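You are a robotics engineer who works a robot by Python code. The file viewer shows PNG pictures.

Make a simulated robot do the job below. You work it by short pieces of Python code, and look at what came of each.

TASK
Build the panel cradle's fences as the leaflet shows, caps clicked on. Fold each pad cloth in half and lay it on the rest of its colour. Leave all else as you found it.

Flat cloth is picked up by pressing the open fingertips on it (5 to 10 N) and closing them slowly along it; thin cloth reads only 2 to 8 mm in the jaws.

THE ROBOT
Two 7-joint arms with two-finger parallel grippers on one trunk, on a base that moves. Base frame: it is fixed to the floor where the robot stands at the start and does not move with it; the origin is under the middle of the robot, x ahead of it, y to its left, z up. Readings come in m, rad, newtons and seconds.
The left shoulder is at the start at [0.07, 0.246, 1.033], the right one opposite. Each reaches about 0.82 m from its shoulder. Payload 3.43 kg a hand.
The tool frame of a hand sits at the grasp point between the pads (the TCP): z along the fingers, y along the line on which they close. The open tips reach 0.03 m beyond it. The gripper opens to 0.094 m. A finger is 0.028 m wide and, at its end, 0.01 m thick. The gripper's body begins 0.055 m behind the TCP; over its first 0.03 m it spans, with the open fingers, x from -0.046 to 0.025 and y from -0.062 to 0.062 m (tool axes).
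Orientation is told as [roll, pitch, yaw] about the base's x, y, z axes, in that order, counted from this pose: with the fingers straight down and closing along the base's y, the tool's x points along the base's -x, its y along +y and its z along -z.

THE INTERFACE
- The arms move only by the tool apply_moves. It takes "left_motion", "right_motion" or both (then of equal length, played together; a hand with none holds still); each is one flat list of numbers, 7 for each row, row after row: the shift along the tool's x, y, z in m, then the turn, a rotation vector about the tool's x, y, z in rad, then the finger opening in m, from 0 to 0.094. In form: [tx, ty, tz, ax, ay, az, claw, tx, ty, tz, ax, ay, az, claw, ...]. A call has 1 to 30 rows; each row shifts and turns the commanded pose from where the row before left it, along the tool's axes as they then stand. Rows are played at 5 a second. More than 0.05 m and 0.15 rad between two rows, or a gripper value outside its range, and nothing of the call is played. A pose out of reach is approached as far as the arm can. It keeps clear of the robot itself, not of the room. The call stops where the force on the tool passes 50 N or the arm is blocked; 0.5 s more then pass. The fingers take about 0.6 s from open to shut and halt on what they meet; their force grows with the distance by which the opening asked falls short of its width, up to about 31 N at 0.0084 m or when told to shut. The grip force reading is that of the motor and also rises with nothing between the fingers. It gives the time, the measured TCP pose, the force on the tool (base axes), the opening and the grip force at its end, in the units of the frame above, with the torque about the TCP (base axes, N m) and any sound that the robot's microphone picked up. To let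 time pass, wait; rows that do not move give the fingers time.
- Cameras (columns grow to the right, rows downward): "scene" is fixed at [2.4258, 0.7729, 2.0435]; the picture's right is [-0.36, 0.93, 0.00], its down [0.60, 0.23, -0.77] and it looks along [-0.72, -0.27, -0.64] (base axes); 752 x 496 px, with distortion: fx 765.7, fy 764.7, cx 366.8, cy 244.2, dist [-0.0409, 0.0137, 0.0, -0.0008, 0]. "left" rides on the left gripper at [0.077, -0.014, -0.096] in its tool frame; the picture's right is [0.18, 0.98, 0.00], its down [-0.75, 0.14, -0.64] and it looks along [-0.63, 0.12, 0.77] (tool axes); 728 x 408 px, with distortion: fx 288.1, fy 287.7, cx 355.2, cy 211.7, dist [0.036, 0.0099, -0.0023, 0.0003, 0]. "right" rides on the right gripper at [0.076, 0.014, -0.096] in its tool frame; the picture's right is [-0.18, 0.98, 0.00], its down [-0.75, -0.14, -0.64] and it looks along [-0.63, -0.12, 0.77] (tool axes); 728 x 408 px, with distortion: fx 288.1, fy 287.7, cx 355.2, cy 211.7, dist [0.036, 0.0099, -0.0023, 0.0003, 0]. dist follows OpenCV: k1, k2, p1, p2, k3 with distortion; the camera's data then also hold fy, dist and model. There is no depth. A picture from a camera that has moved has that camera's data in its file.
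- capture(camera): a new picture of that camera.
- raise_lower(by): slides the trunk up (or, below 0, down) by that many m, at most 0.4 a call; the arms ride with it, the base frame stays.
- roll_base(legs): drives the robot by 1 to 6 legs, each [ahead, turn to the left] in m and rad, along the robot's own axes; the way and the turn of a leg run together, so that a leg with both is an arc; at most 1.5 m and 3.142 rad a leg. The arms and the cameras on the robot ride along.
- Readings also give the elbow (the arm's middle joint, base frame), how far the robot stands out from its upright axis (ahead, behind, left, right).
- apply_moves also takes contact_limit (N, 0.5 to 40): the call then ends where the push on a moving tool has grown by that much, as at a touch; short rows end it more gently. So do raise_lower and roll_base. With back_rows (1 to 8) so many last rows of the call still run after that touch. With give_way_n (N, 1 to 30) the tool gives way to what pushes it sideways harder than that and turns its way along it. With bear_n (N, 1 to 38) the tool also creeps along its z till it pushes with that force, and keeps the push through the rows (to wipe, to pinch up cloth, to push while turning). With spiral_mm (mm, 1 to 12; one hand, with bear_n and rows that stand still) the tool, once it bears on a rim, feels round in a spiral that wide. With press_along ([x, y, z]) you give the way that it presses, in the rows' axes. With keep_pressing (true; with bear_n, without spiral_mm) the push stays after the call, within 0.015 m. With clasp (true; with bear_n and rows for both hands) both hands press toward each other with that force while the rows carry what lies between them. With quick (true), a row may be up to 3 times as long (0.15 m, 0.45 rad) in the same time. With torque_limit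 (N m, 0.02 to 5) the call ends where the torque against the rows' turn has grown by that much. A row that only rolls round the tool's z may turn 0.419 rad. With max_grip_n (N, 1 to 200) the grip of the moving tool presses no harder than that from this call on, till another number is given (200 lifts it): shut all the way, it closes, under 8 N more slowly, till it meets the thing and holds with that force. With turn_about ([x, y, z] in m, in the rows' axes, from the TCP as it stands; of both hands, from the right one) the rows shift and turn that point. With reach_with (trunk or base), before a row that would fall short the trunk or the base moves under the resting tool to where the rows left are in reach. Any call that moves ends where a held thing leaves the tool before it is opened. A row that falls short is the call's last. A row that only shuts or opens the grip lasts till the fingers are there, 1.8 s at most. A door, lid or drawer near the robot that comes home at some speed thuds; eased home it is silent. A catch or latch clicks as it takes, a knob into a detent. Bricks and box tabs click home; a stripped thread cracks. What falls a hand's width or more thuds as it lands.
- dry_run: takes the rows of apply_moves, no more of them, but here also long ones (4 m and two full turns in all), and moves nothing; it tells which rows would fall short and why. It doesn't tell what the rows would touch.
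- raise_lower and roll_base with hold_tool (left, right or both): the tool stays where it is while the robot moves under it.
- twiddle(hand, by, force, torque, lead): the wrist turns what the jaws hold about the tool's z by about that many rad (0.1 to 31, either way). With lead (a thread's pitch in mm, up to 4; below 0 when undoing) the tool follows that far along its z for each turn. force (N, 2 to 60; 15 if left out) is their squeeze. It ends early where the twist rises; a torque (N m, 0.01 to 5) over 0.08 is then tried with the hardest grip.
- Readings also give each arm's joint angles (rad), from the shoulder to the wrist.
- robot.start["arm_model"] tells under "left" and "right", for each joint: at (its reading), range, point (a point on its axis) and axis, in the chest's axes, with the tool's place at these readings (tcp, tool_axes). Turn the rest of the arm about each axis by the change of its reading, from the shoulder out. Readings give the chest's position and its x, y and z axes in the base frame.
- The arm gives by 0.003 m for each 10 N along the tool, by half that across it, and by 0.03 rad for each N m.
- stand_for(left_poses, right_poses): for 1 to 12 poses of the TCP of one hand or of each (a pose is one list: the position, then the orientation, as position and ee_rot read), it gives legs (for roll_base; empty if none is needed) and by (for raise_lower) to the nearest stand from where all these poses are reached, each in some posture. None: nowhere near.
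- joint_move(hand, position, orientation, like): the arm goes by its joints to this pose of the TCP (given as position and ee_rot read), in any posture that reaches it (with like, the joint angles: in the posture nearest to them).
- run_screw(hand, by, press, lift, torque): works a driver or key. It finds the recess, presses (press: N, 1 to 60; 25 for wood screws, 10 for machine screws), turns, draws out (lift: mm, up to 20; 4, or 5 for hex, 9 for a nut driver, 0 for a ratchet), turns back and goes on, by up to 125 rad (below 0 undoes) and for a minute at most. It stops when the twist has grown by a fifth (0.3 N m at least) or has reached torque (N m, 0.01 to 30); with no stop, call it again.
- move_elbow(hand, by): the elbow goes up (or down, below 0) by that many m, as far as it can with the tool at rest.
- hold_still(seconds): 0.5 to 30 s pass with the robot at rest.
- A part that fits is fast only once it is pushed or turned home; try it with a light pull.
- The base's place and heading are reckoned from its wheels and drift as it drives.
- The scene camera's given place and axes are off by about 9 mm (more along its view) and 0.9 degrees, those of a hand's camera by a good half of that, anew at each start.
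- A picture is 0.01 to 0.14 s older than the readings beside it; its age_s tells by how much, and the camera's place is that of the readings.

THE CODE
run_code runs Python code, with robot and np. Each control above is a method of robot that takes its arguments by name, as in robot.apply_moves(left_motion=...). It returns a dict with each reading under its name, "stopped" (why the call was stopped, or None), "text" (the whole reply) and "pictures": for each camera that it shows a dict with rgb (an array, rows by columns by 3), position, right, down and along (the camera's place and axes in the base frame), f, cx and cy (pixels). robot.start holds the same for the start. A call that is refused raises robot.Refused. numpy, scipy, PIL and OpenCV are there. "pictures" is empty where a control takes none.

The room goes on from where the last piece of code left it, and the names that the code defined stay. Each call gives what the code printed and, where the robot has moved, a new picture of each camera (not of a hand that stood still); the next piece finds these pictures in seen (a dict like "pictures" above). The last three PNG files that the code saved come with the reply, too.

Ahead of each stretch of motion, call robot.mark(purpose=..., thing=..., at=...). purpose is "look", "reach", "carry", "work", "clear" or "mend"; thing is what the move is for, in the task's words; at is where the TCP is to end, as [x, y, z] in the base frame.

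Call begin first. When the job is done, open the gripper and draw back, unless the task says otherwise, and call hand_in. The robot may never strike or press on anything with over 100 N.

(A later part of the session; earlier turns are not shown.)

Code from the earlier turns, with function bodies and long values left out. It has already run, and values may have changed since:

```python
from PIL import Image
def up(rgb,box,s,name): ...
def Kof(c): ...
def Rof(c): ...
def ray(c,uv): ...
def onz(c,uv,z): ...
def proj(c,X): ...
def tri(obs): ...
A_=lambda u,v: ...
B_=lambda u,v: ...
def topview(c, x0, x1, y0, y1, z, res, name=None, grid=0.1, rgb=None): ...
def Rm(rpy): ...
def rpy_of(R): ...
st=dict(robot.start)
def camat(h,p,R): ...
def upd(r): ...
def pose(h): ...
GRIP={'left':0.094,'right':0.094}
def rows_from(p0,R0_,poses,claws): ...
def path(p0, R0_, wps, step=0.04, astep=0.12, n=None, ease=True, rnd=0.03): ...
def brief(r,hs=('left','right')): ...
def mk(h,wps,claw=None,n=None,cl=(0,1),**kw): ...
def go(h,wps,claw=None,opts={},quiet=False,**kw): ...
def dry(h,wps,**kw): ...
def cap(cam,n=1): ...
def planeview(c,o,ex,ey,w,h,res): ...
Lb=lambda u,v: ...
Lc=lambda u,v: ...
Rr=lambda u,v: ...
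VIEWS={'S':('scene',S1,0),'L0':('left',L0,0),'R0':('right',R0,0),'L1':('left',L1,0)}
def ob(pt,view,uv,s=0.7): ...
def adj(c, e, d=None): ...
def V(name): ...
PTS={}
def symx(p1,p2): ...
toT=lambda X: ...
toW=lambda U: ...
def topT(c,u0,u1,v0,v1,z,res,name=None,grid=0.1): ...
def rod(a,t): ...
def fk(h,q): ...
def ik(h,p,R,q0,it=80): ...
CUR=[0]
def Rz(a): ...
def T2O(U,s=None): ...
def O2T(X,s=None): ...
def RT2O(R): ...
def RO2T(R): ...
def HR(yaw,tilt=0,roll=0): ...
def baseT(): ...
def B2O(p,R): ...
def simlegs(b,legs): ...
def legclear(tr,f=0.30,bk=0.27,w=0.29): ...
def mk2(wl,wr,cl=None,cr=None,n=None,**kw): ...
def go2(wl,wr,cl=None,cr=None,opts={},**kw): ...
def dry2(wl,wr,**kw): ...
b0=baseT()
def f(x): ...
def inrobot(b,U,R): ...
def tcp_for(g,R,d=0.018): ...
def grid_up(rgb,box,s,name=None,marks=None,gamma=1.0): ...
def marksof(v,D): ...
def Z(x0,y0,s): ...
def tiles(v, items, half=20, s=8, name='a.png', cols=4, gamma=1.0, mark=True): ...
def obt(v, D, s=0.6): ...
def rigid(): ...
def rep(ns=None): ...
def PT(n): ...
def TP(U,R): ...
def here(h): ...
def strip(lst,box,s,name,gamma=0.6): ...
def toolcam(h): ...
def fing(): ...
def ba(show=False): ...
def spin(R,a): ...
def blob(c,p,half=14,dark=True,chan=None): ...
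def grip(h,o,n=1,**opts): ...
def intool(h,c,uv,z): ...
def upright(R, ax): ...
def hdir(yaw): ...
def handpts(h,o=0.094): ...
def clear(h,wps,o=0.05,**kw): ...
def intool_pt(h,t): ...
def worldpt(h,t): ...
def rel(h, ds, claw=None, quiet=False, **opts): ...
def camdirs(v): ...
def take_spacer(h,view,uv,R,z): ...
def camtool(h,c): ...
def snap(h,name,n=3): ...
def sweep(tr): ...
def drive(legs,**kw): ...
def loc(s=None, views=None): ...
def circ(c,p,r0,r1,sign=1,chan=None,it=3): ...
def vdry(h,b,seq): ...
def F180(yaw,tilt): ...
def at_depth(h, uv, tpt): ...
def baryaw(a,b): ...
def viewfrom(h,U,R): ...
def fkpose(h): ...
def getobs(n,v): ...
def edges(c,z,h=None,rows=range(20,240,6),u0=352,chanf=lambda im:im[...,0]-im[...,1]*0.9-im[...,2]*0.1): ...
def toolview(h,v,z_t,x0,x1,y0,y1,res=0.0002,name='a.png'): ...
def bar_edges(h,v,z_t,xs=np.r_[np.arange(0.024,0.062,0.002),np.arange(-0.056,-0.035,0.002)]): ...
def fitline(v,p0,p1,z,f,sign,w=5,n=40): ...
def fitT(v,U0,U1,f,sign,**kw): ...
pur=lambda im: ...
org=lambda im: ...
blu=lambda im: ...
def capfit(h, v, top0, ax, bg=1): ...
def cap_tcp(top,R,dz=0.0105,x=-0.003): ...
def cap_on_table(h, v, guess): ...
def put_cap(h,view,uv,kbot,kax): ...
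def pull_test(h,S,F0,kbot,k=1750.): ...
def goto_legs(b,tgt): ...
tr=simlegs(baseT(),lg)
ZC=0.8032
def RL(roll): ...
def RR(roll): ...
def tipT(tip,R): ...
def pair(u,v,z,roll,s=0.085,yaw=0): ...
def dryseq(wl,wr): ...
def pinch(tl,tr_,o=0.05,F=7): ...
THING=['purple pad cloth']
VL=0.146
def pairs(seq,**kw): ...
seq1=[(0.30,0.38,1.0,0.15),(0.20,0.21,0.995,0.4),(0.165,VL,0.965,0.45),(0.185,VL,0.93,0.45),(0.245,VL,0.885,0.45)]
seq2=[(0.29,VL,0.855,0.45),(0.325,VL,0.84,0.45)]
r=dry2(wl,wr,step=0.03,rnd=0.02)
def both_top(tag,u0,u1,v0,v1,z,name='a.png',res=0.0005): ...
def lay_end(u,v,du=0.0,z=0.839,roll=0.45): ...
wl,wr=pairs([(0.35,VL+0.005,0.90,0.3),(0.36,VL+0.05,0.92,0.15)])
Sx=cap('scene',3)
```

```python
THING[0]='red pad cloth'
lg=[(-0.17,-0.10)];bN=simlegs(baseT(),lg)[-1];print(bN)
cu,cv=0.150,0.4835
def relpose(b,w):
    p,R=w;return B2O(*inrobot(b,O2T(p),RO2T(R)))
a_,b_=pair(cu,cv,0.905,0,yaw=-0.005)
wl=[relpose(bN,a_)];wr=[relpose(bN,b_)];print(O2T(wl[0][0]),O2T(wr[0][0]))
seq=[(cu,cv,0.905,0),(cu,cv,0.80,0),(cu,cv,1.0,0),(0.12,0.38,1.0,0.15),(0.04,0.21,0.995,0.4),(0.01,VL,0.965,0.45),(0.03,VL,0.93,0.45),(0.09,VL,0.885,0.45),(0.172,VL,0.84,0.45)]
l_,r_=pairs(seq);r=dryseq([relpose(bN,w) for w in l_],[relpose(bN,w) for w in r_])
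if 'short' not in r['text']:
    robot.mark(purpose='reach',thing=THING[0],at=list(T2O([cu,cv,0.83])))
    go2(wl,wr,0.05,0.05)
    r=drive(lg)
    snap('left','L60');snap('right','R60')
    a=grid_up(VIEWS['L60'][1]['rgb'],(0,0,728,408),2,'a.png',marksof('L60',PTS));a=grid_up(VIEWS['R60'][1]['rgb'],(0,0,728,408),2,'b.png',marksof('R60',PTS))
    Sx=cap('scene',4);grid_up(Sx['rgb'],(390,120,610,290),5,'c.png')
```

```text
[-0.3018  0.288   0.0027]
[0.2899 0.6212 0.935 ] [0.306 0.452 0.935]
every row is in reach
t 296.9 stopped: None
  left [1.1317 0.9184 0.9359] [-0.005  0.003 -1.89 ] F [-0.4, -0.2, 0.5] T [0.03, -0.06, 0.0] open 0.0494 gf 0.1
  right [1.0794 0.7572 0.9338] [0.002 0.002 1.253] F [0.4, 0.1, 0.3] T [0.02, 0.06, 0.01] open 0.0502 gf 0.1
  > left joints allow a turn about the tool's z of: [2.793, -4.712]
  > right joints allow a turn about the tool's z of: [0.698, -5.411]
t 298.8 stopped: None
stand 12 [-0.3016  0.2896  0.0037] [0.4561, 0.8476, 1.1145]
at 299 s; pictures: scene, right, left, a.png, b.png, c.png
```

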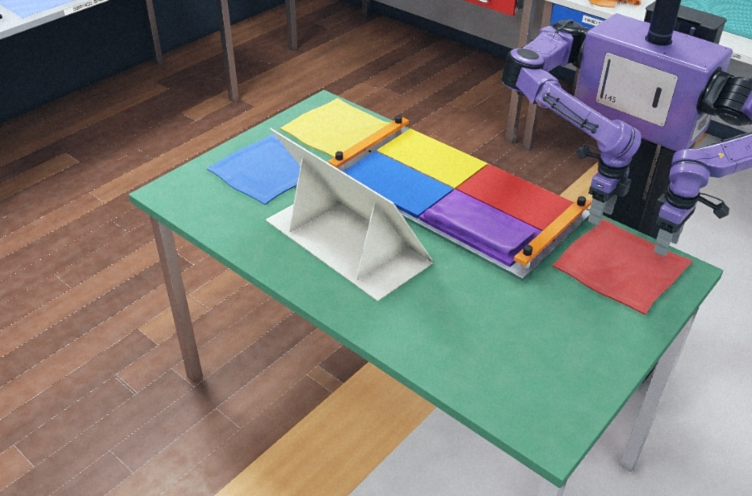

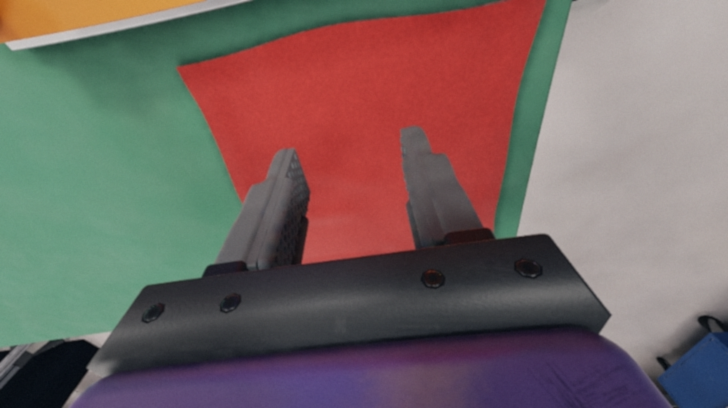

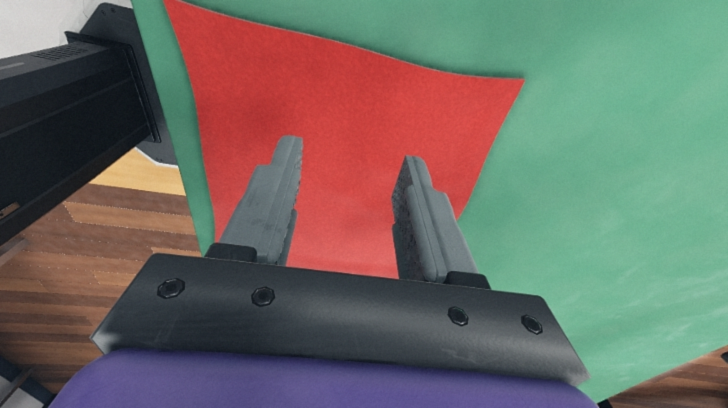

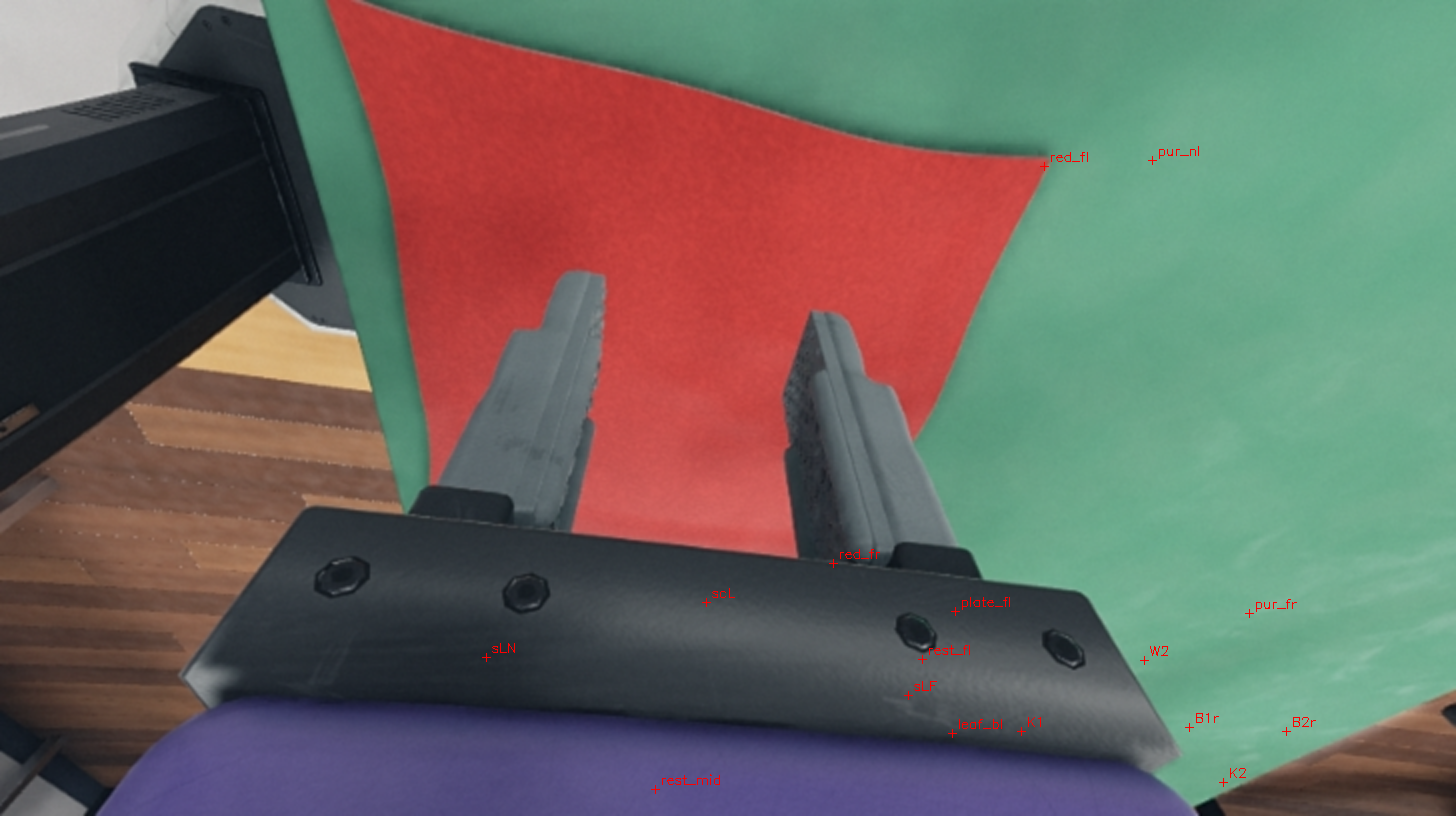

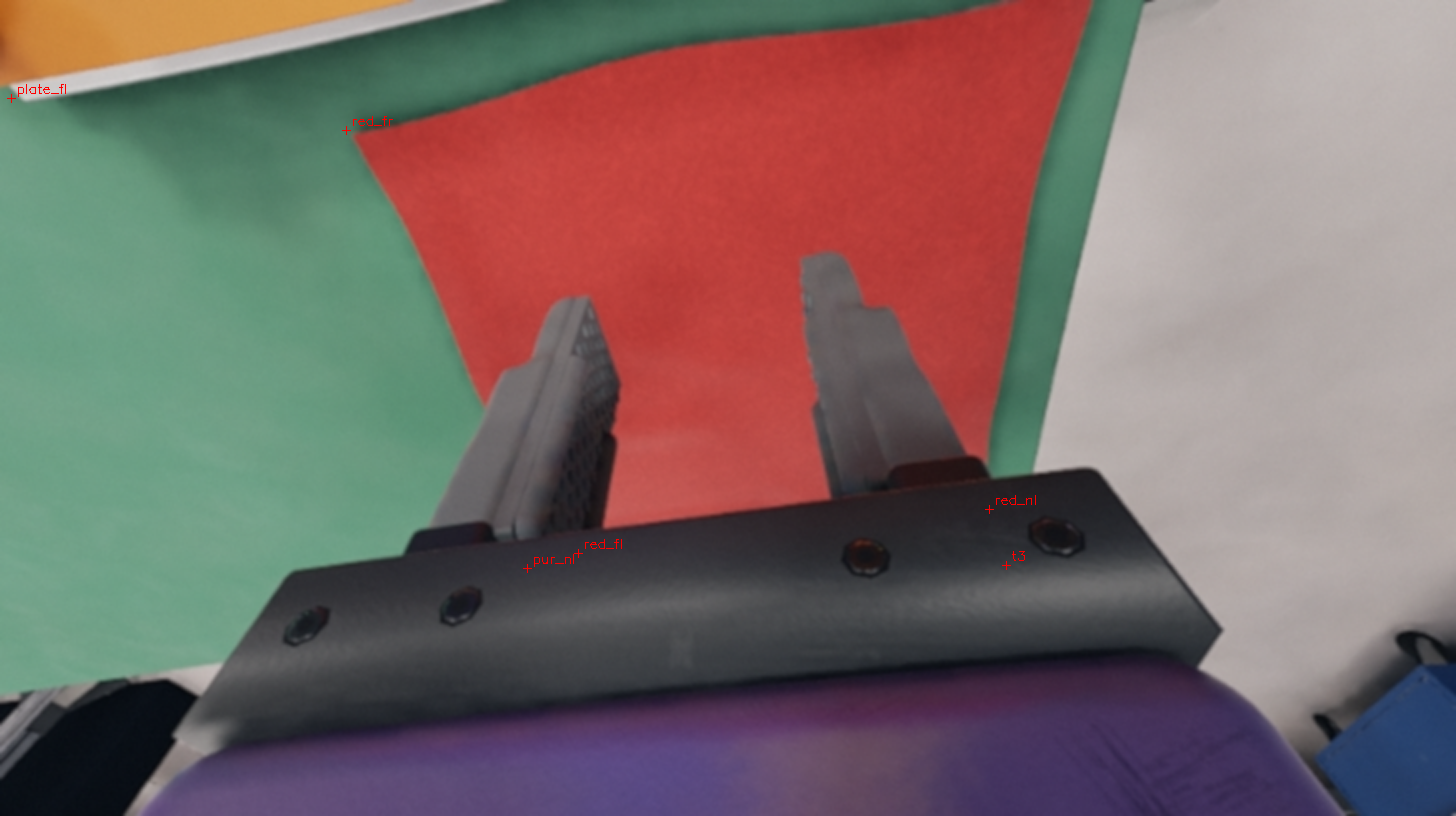

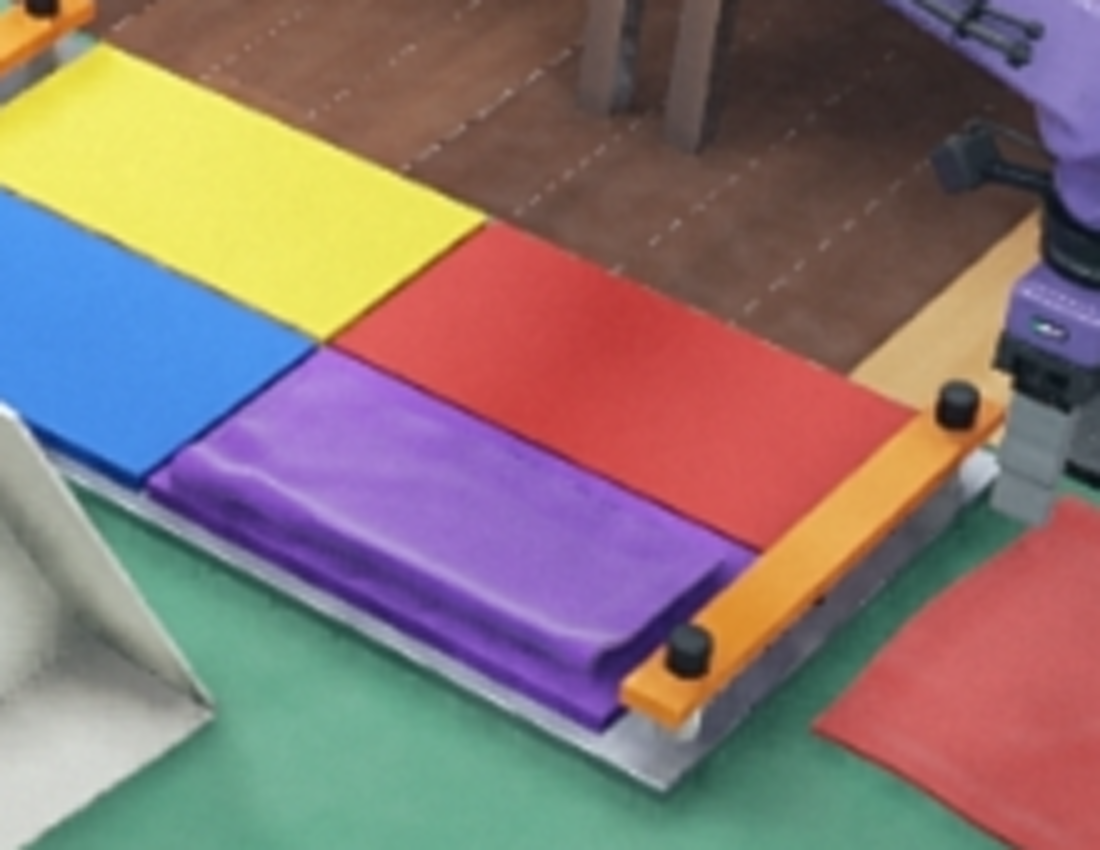

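```python
def cmask(im,col):
    f=im.astype('f4');r,g,b=f[...,0],f[...,1],f[...,2]
    if col=='red':return (r>1.5*g)&(r>1.4*b)&(r>60)
    if col=='blue':return (b>1.15*g)&(b>1.3*r)&(b>60)
    if col=='yellow':return (r>1.3*b)&(g>1.25*b)&(r>0.9*g)&(r>80)
def midline(view,col,cu,v0,v1,vs):
    res=0.0005;u0,u1=cu-0.14,cu+0.14;im=topT(V(view),u0,u1,v0,v1,ZC,res,None,0);m=cmask(im,col);out=[]
    for v in vs:
        k=np.where(m[:,int((v1-v)/res)])[0];out.append((u1-k.max()*res,u1-k.min()*res))
    k=np.where(m[int(0.14/res)])[0];out=np.array(out);print(view,out.round(4).tolist(),'mid',out.mean().round(4),'v ends',round(v1-k.min()*res,4),round(v1-k.max()*res,4))
    return out.mean(),v1-k.min()*res,v1-k.max()*res
ml,vl,_=midline('L60','red',0.15,0.33,0.65,[0.59,0.57,0.55]);mr,_,vr=midline('R60','red',0.15,0.335,0.65,[0.38,0.40,0.42])
both_top('60',0,0.3,0.33,0.66,ZC)
```

```text
L60 [[0.027, 0.276], [0.0295, 0.276], [0.0305, 0.277]] mid 0.1527 v ends 0.6065 0.3545
R60 [[0.022, 0.271], [0.025, 0.272], [0.027, 0.2735]] mid 0.1484 v ends 0.587 0.3525
at 299 s; pictures: a.png
```

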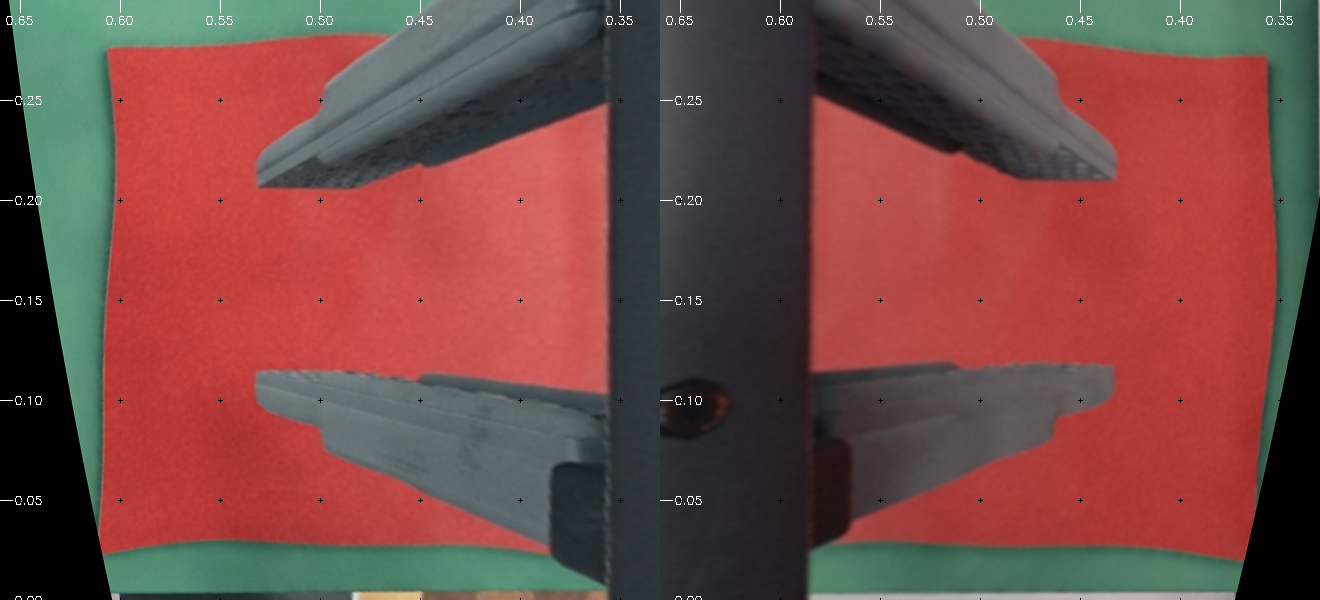

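```python
def pinch(tl,tr_,o=0.05,F=7,yaw=-0.01):
    Ra_,Rb_=Rz(yaw)@RL(0),Rz(yaw)@RR(0)
    go2([tipT([tl[0],tl[1],0.8045],Ra_)],[tipT([tr_[0],tr_[1],0.8045],Rb_)],o,o,step=0.022)
    F0={h:np.array(st[h+'_ft_force']) for h in('left','right')}
    cs=[o]*3+list(np.arange(o-0.005,0.011,-0.005))+[0.008,0.0,0.0]
    rows=[]
    for c in cs: rows+=[0,0,0,0,0,0,float(c)]
    robot.mark(purpose='work',thing=THING[0],at=list(T2O([(tl[0]+tr_[0])/2,(tl[1]+tr_[1])/2,1.03])))
    r=upd(robot.apply_moves(left_motion=rows,right_motion=rows,bear_n=F));GRIP['left']=GRIP['right']=0.0;brief(r)
    return st['left_opening']>0.002 and st['right_opening']>0.002
if pinch([0.1525,0.566],[0.1485,0.396]):
    wl,wr=pairs([(0.15,0.481,1.005,0)],yaw=-0.01);go2(wl,wr,step=0.03)
    Sx=cap('scene',3);grid_up(Sx['rgb'],(520,100,752,320),5,'b.png')
```

```text
t 300.4 stopped: None
  left [0.9838 0.9225 0.8351] [-0.002  0.    -1.986] F [0.7, 0.8, 3.0] T [-0.04, -0.06, -0.02] open 0.0494 gf 0.1
  right [0.9126 0.7685 0.8343] [-0.003  0.002  1.155] F [1.5, 0.1, 1.5] T [0.0, 0.1, 0.02] open 0.0502 gf 0.1
  > left joints allow a turn about the tool's z of: [2.618, -5.061]
  > right joints allow a turn about the tool's z of: [0.524, -5.411]
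t 309.6 stopped: None
  left [0.9823 0.9225 0.8344] [ 0.    0.   -1.99] F [-1.9, 1.7, 7.0] T [0.09, 0.07, -0.01] open 0.0086 gf 5.7
  right [0.9123 0.7686 0.834 ] [ 0.002 -0.003  1.15 ] F [2.3, 1.3, 7.1] T [-0.01, 0.11, -0.04] open 0.007 gf 19.5
  > left joints allow a turn about the tool's z of: [2.618, -5.061]
  > right joints allow a turn about the tool's z of: [0.524, -5.411]
t 311.7 stopped: None
  left [0.9834 0.9228 1.0326] [-0.002 -0.002 -1.991] F [-0.8, -1.2, -0.2] T [-0.09, -0.02, -0.02] open 0.0044 gf 28.7
  right [0.9124 0.7684 1.0319] [ 0.    -0.002  1.154] F [1.9, 1.9, 0.0] T [-0.02, 0.16, 0.0] open 0.0068 gf 19.1
  > left joints allow a turn about the tool's z of: [2.967, -4.538]
  > right joints allow a turn about the tool's z of: [0.698, -5.236]
at 314 s; pictures: scene, right, left, b.png
```

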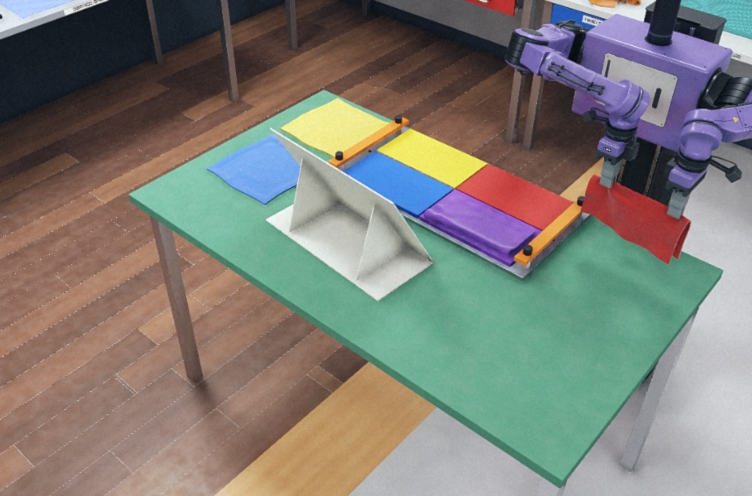

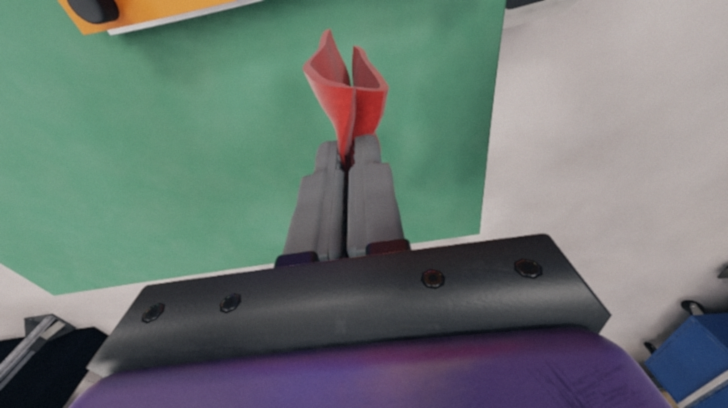

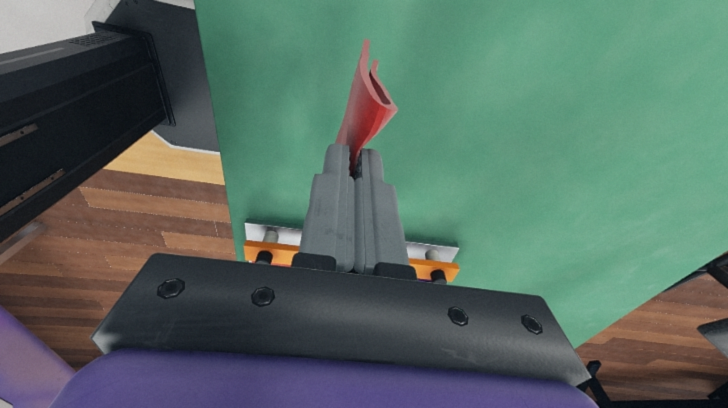

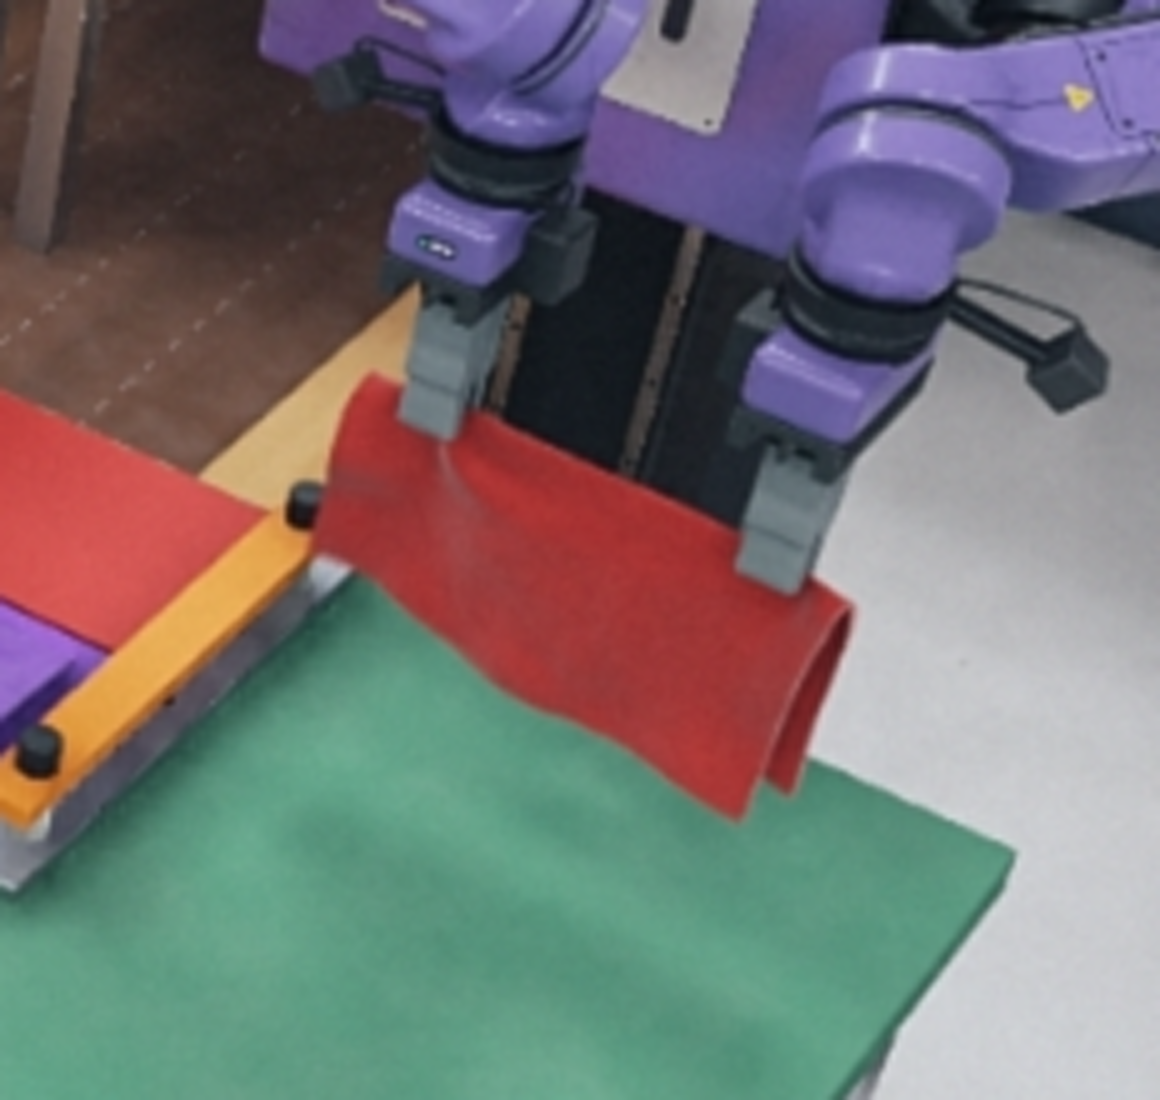

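```python
seq=[(0.13,0.33,1.005,0.15),(0.07,0.18,1.0,0.38),(0.015,VL,0.97,0.45),(0.03,VL,0.93,0.45),(0.088,VL,0.885,0.45),(0.132,VL,0.855,0.45),(0.168,VL,0.84,0.45)]
wl,wr=pairs(seq);r=dry2(wl,wr,step=0.03,rnd=0.02)
if 'short' not in r['text']:
    robot.mark(purpose='carry',thing=THING[0],at=list(T2O([0.185,VL,0.867])))
    go2(wl,wr,step=0.03,rnd=0.02)
    both_top('61',-0.01,0.24,-0.03,0.32,0.832)
```

```text
21 rows; every row is in reach
t 319.2 stopped: None
  left [0.8758 0.604  0.8668] [-0.445 -0.003 -1.979] F [-0.9, -2.5, 1.7] T [-0.06, -0.08, -0.01] open 0.0042 gf 28.3
  right [0.8078 0.4478 0.8679] [0.447 0.007 1.159] F [1.0, 2.1, -0.5] T [0.06, -0.07, -0.07] open 0.0065 gf 19.5
  > left joints allow a turn about the tool's z of: [3.665, -2.094]
  > right joints allow a turn about the tool's z of: [1.396, -4.538]
at 319 s; pictures: scene, right, left, a.png
```

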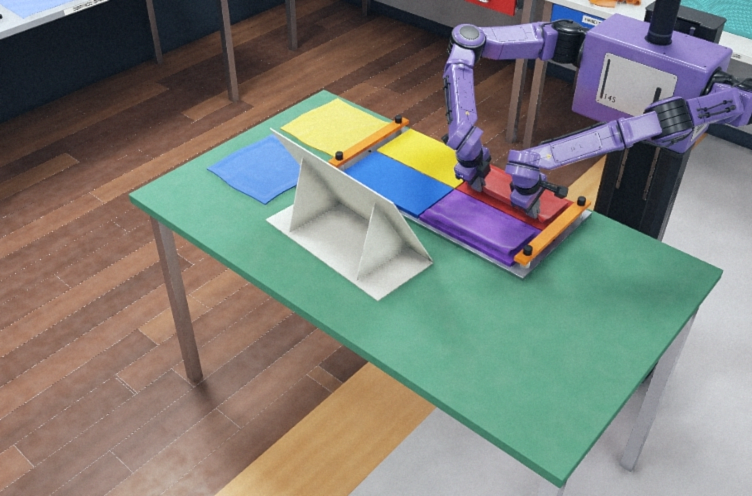

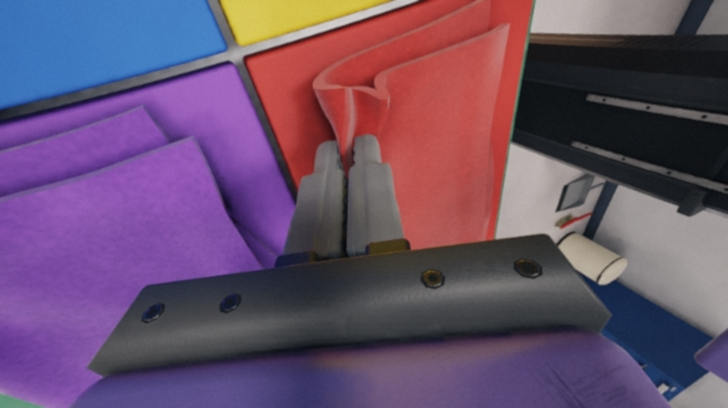

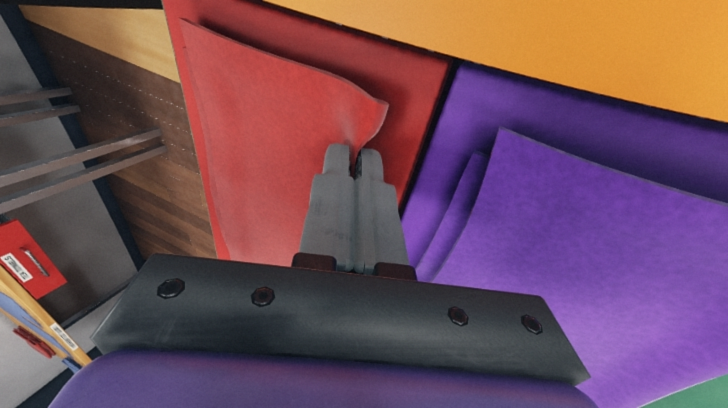

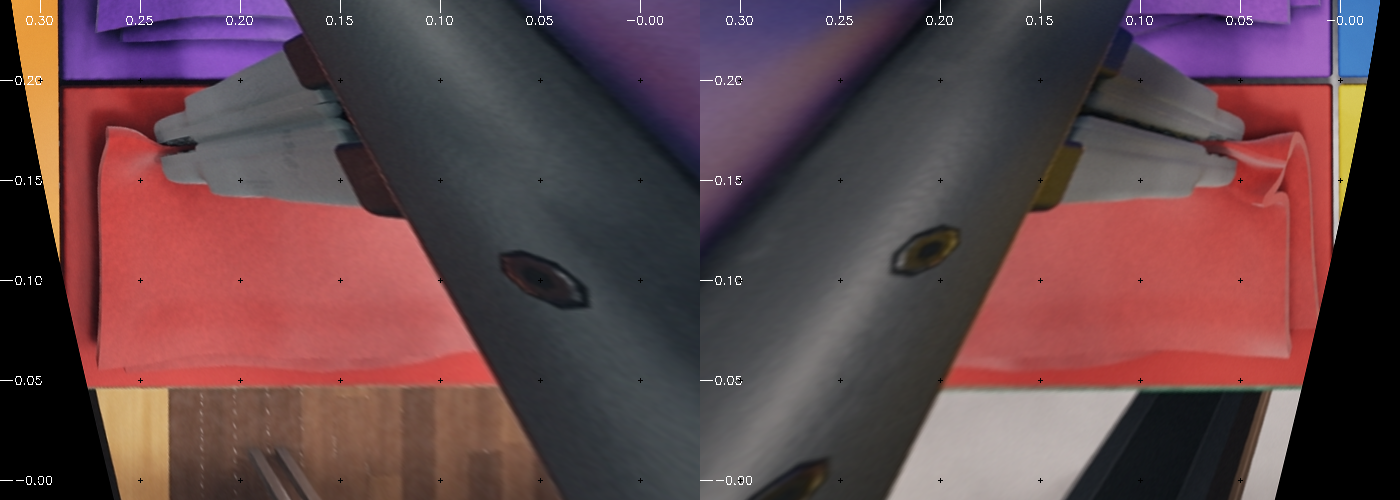

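```python
lay_end(0.168,VL)
bB=np.array([-0.135,-0.292,-0.10])
a_,b_=pair(0.39,-0.485,0.92,0)
l_,r_=pairs([(0.19,VL,0.90,0.3)])
wl=l_+[relpose(bB,a_)];wr=r_+[relpose(bB,b_)];print(O2T(wl[-1][0]),O2T(wr[-1][0]))
go2(wl,wr,0.05,0.05,step=0.03,rnd=0.02,cl=(0.4,1))
both_top('62',0.0,0.38,-0.03,0.32,0.834)
THING[0]='blue pad cloth'
b0=baseT();lg=[(0,-np.pi/2-b0[2]),(0.565,0),(0,np.pi/2-0.10)];tr=simlegs(b0,lg);print(tr[::40]);sweep(tr)
```

```text
t 325.4 stopped: None
  > left joints allow a turn about the tool's z of: [3.665, -2.269]
  > right joints allow a turn about the tool's z of: [1.396, -4.538]
[0.2318 0.2365 0.95  ] [0.2494 0.0674 0.95  ]
Traceback (most recent call last):
  File "code100", line 6, in <module>
    go2(wl,wr,0.05,0.05,step=0.03,rnd=0.02,cl=(0.4,1))
    ~~~^^^^^^^^^^^^^^^^^^^^^^^^^^^^^^^^^^^^^^^^^^^^^^^
TypeError: go2() got multiple values for argument 'cl'
at 325 s; pictures: scene, right, left
```

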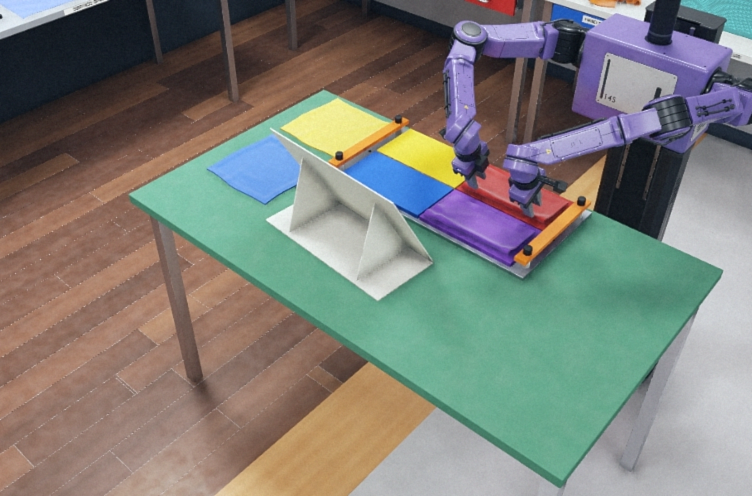

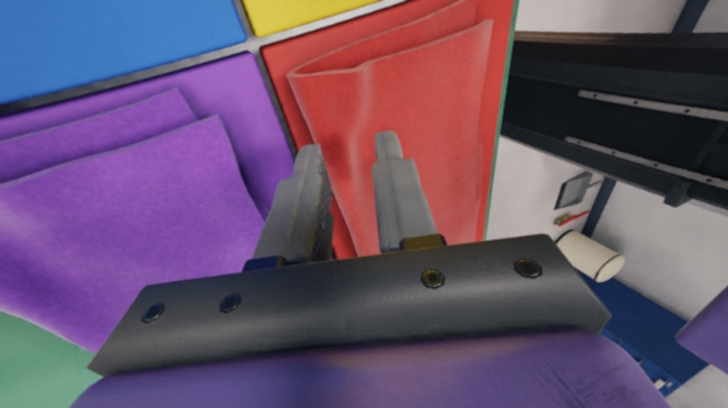

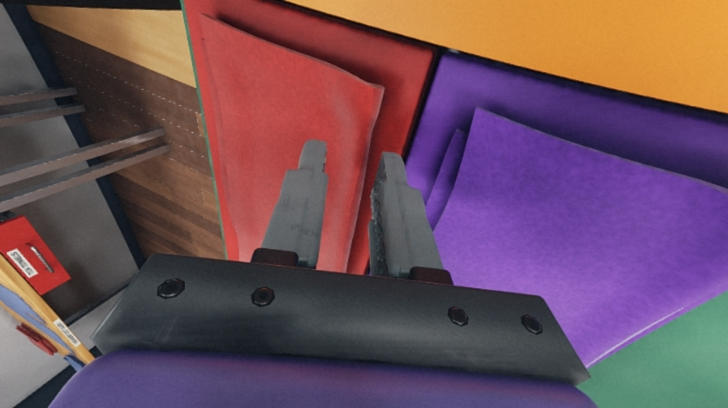

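```python
go2(wl,wr,0.05,0.05,step=0.03,rnd=0.02)
both_top('62',0.0,0.38,-0.03,0.32,0.834)
THING[0]='blue pad cloth'
b0=baseT();lg=[(0,-np.pi/2-b0[2]),(0.565,0),(0,np.pi/2-0.10)];tr=simlegs(b0,lg);print(tr[::40]);sweep(tr)
```

```text
t 327.0 stopped: None
  left [0.9245 0.589  0.9503] [ 0.    -0.003 -1.88 ] F [-0.5, -0.3, 0.2] T [0.05, -0.07, -0.01] open 0.0502 gf 0.0
  right [0.8744 0.4266 0.9504] [0.    0.002 1.269] F [0.4, -0.2, 0.5] T [0.03, 0.08, -0.01] open 0.0497 gf 0.2
  > left joints allow a turn about the tool's z of: [3.665, -1.571]
  > right joints allow a turn about the tool's z of: [1.396, -4.712]
[[-0.3016  0.2896  0.0037]
 [-0.3016  0.2896 -1.5708]
 [-0.3016 -0.2754 -1.5708]
 [-0.3016 -0.2754 -0.1   ]]
stand clearance 0.195 extent [-0.806 -0.94 ] [0.3203 0.5484] lowest 0.9182581350628987
at 327 s; pictures: scene, right, left, a.png
```

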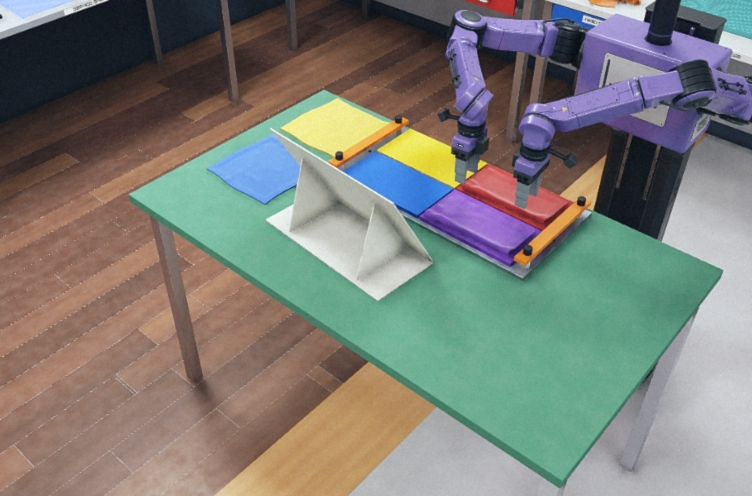

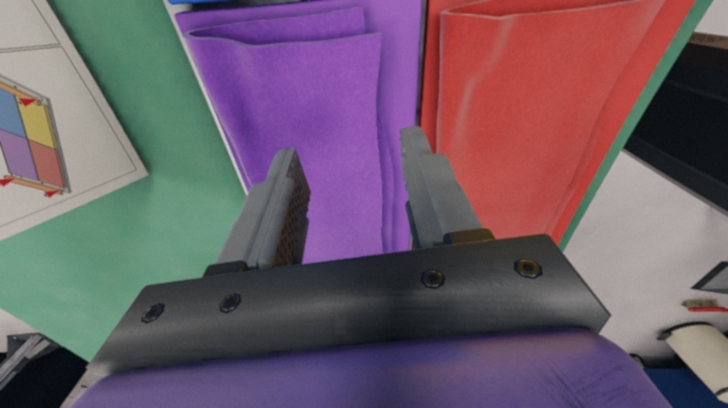

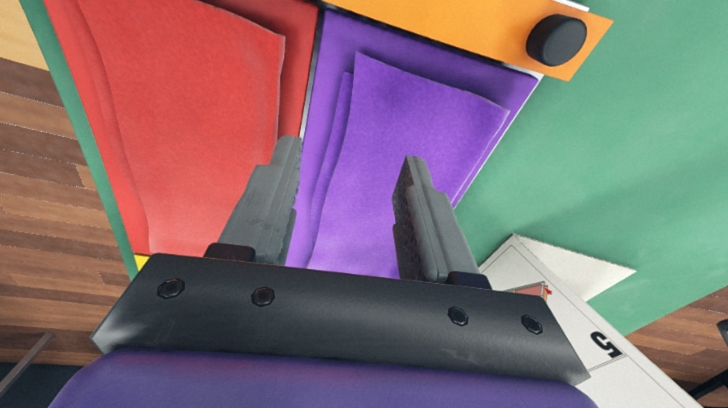

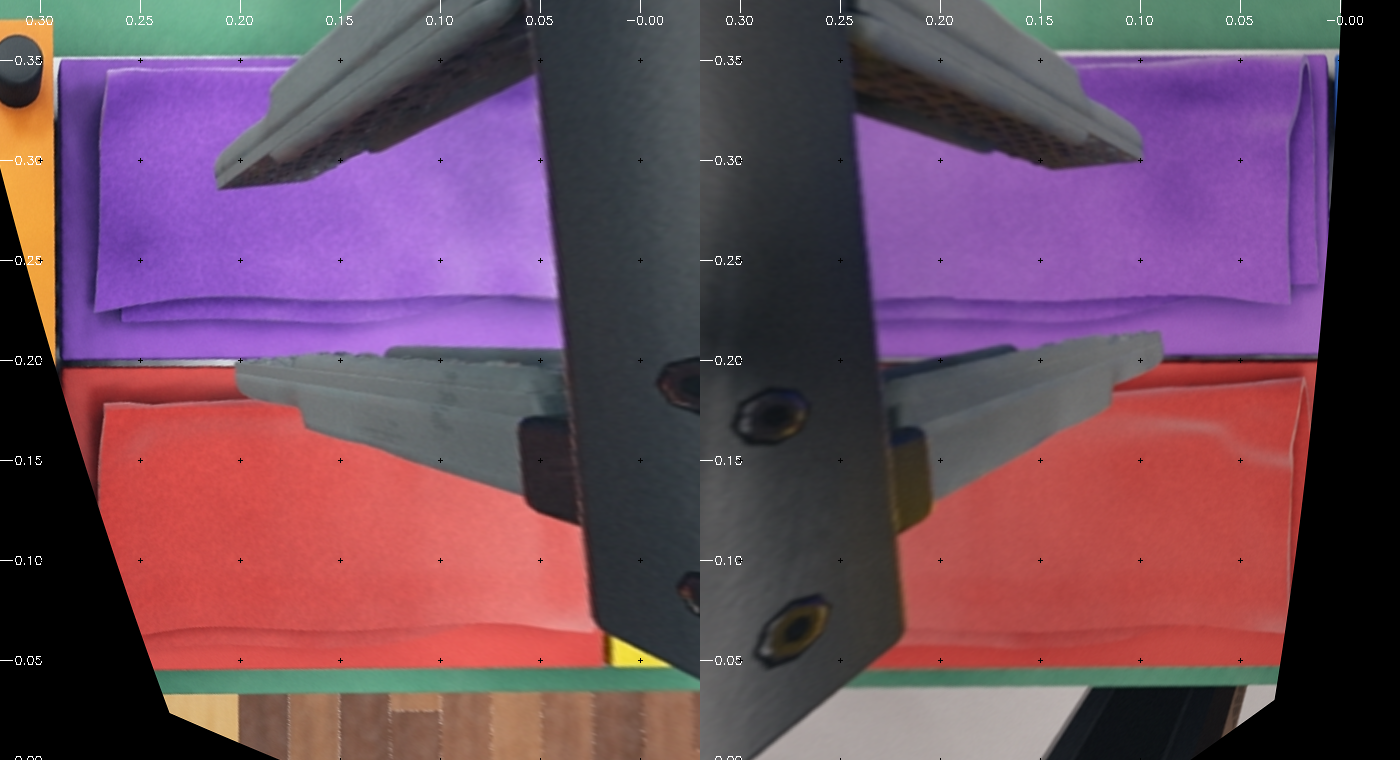

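```python
print(lg, baseT(), CUR, THING)
print({k:np.round(PT(k),3) for k in PTS})
print(pose('left'),pose('right'))
```

```text
[(0, np.float64(-1.5745038211848894)), (0.565, 0), (0, 1.4707963267948965)] [-0.3016  0.2896  0.0037] [12] ['blue pad cloth']
{'B1l': array([0.637, 0.464, 0.81 ]), 'B1r': array([0.627, 0.205, 0.81 ]), 'B2l': array([0.7  , 0.477, 0.81 ]), 'B2r': array([0.701, 0.219, 0.81 ]), 'K1': array([0.493, 0.175, 0.815]), 'W1': array([0.708, 0.561, 0.827]), 'W2': array([0.497, 0.323, 0.828]), 'blu_fr': array([ 0.563, -0.604,  0.803]), 'leaf_bl': array([0.457, 0.129, 0.803]), 'plate_fl': array([0.366, 0.33 , 0.811]), 'pur_fr': array([0.564, 0.356, 0.803]), 'rest_fl': array([0.356, 0.287, 0.824]), 'sLF': array([0.326, 0.309, 0.863]), 'sRF': array([ 0.326, -0.304,  0.862]), 't1': array([ 0.001, -0.675,  0.796]), 't2': array([ 0.779, -0.675,  0.796]), 't3': array([0.003, 0.681, 0.796]), 'yel_nr': array([ 0.02 , -0.596,  0.803]), 'K3': array([ 0.718, -0.299,  0.815]), 'K4': array([ 0.69 , -0.365,  0.815]), 'W4': array([ 0.621, -0.372,  0.828]), 'blu_fl': array([ 0.565, -0.355,  0.803]), 'lf_bbr': array([ 0.612, -0.305,  0.802]), 'scR': array([ 0.196, -0.304,  0.811]), 'yel_fr': array([ 0.272, -0.603,  0.803]), 'K2': array([0.718, 0.121, 0.815]), 'W3': array([ 0.725, -0.013,  0.827]), 'rest_mid': array([0.198, 0.003, 0.824]), 'sRN': array([ 0.066, -0.304,  0.863]), 'pur_nl': array([0.313, 0.611, 0.803]), 'red_fl': array([0.276, 0.604, 0.803]), 'red_nl': array([0.023, 0.612, 0.803]), 'red_fr': array([0.273, 0.355, 0.803]), 'sLN': array([0.067, 0.31 , 0.863]), 'scL': array([0.196, 0.31 , 0.812])}
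(array([0.9245, 0.589 , 0.9503]), array([[ 0.3043,  0.9526, -0.0009],
       [ 0.9526, -0.3043, -0.0029],
       [-0.003 ,  0.    , -1.    ]])) (array([0.8744, 0.4266, 0.9504]), array([[-0.2972, -0.9548, -0.0006],
       [-0.9548,  0.2972, -0.0019],
       [ 0.002 ,  0.    , -1.    ]]))
at 327 s; pictures: none, as the robot has not moved
```

```python
robot.mark(purpose='reach',thing=THING[0],at=list(T2O([0.23,-0.45,0.95])))
r=drive(lg)
snap('left','Lb0');snap('right','Rb0')
D={k:PT(k) for k in PTS}
a=grid_up(V('Lb0')['rgb'],(0,0,728,408),2,'a.png',marksof('Lb0',D))
b=grid_up(V('Rb0')['rgb'],(0,0,728,408),2,'b.png',marksof('Rb0',D))
print(here('left')[0],here('right')[0])
```

```text
t 338.1 stopped: None
stand 13 [-0.3031 -0.2786 -0.1093] [0.2286, 0.3289, 1.1142]
[ 0.2184 -0.392   0.9503] [ 0.2166 -0.5616  0.9505]
at 338 s; pictures: scene, right, left, a.png, b.png
```

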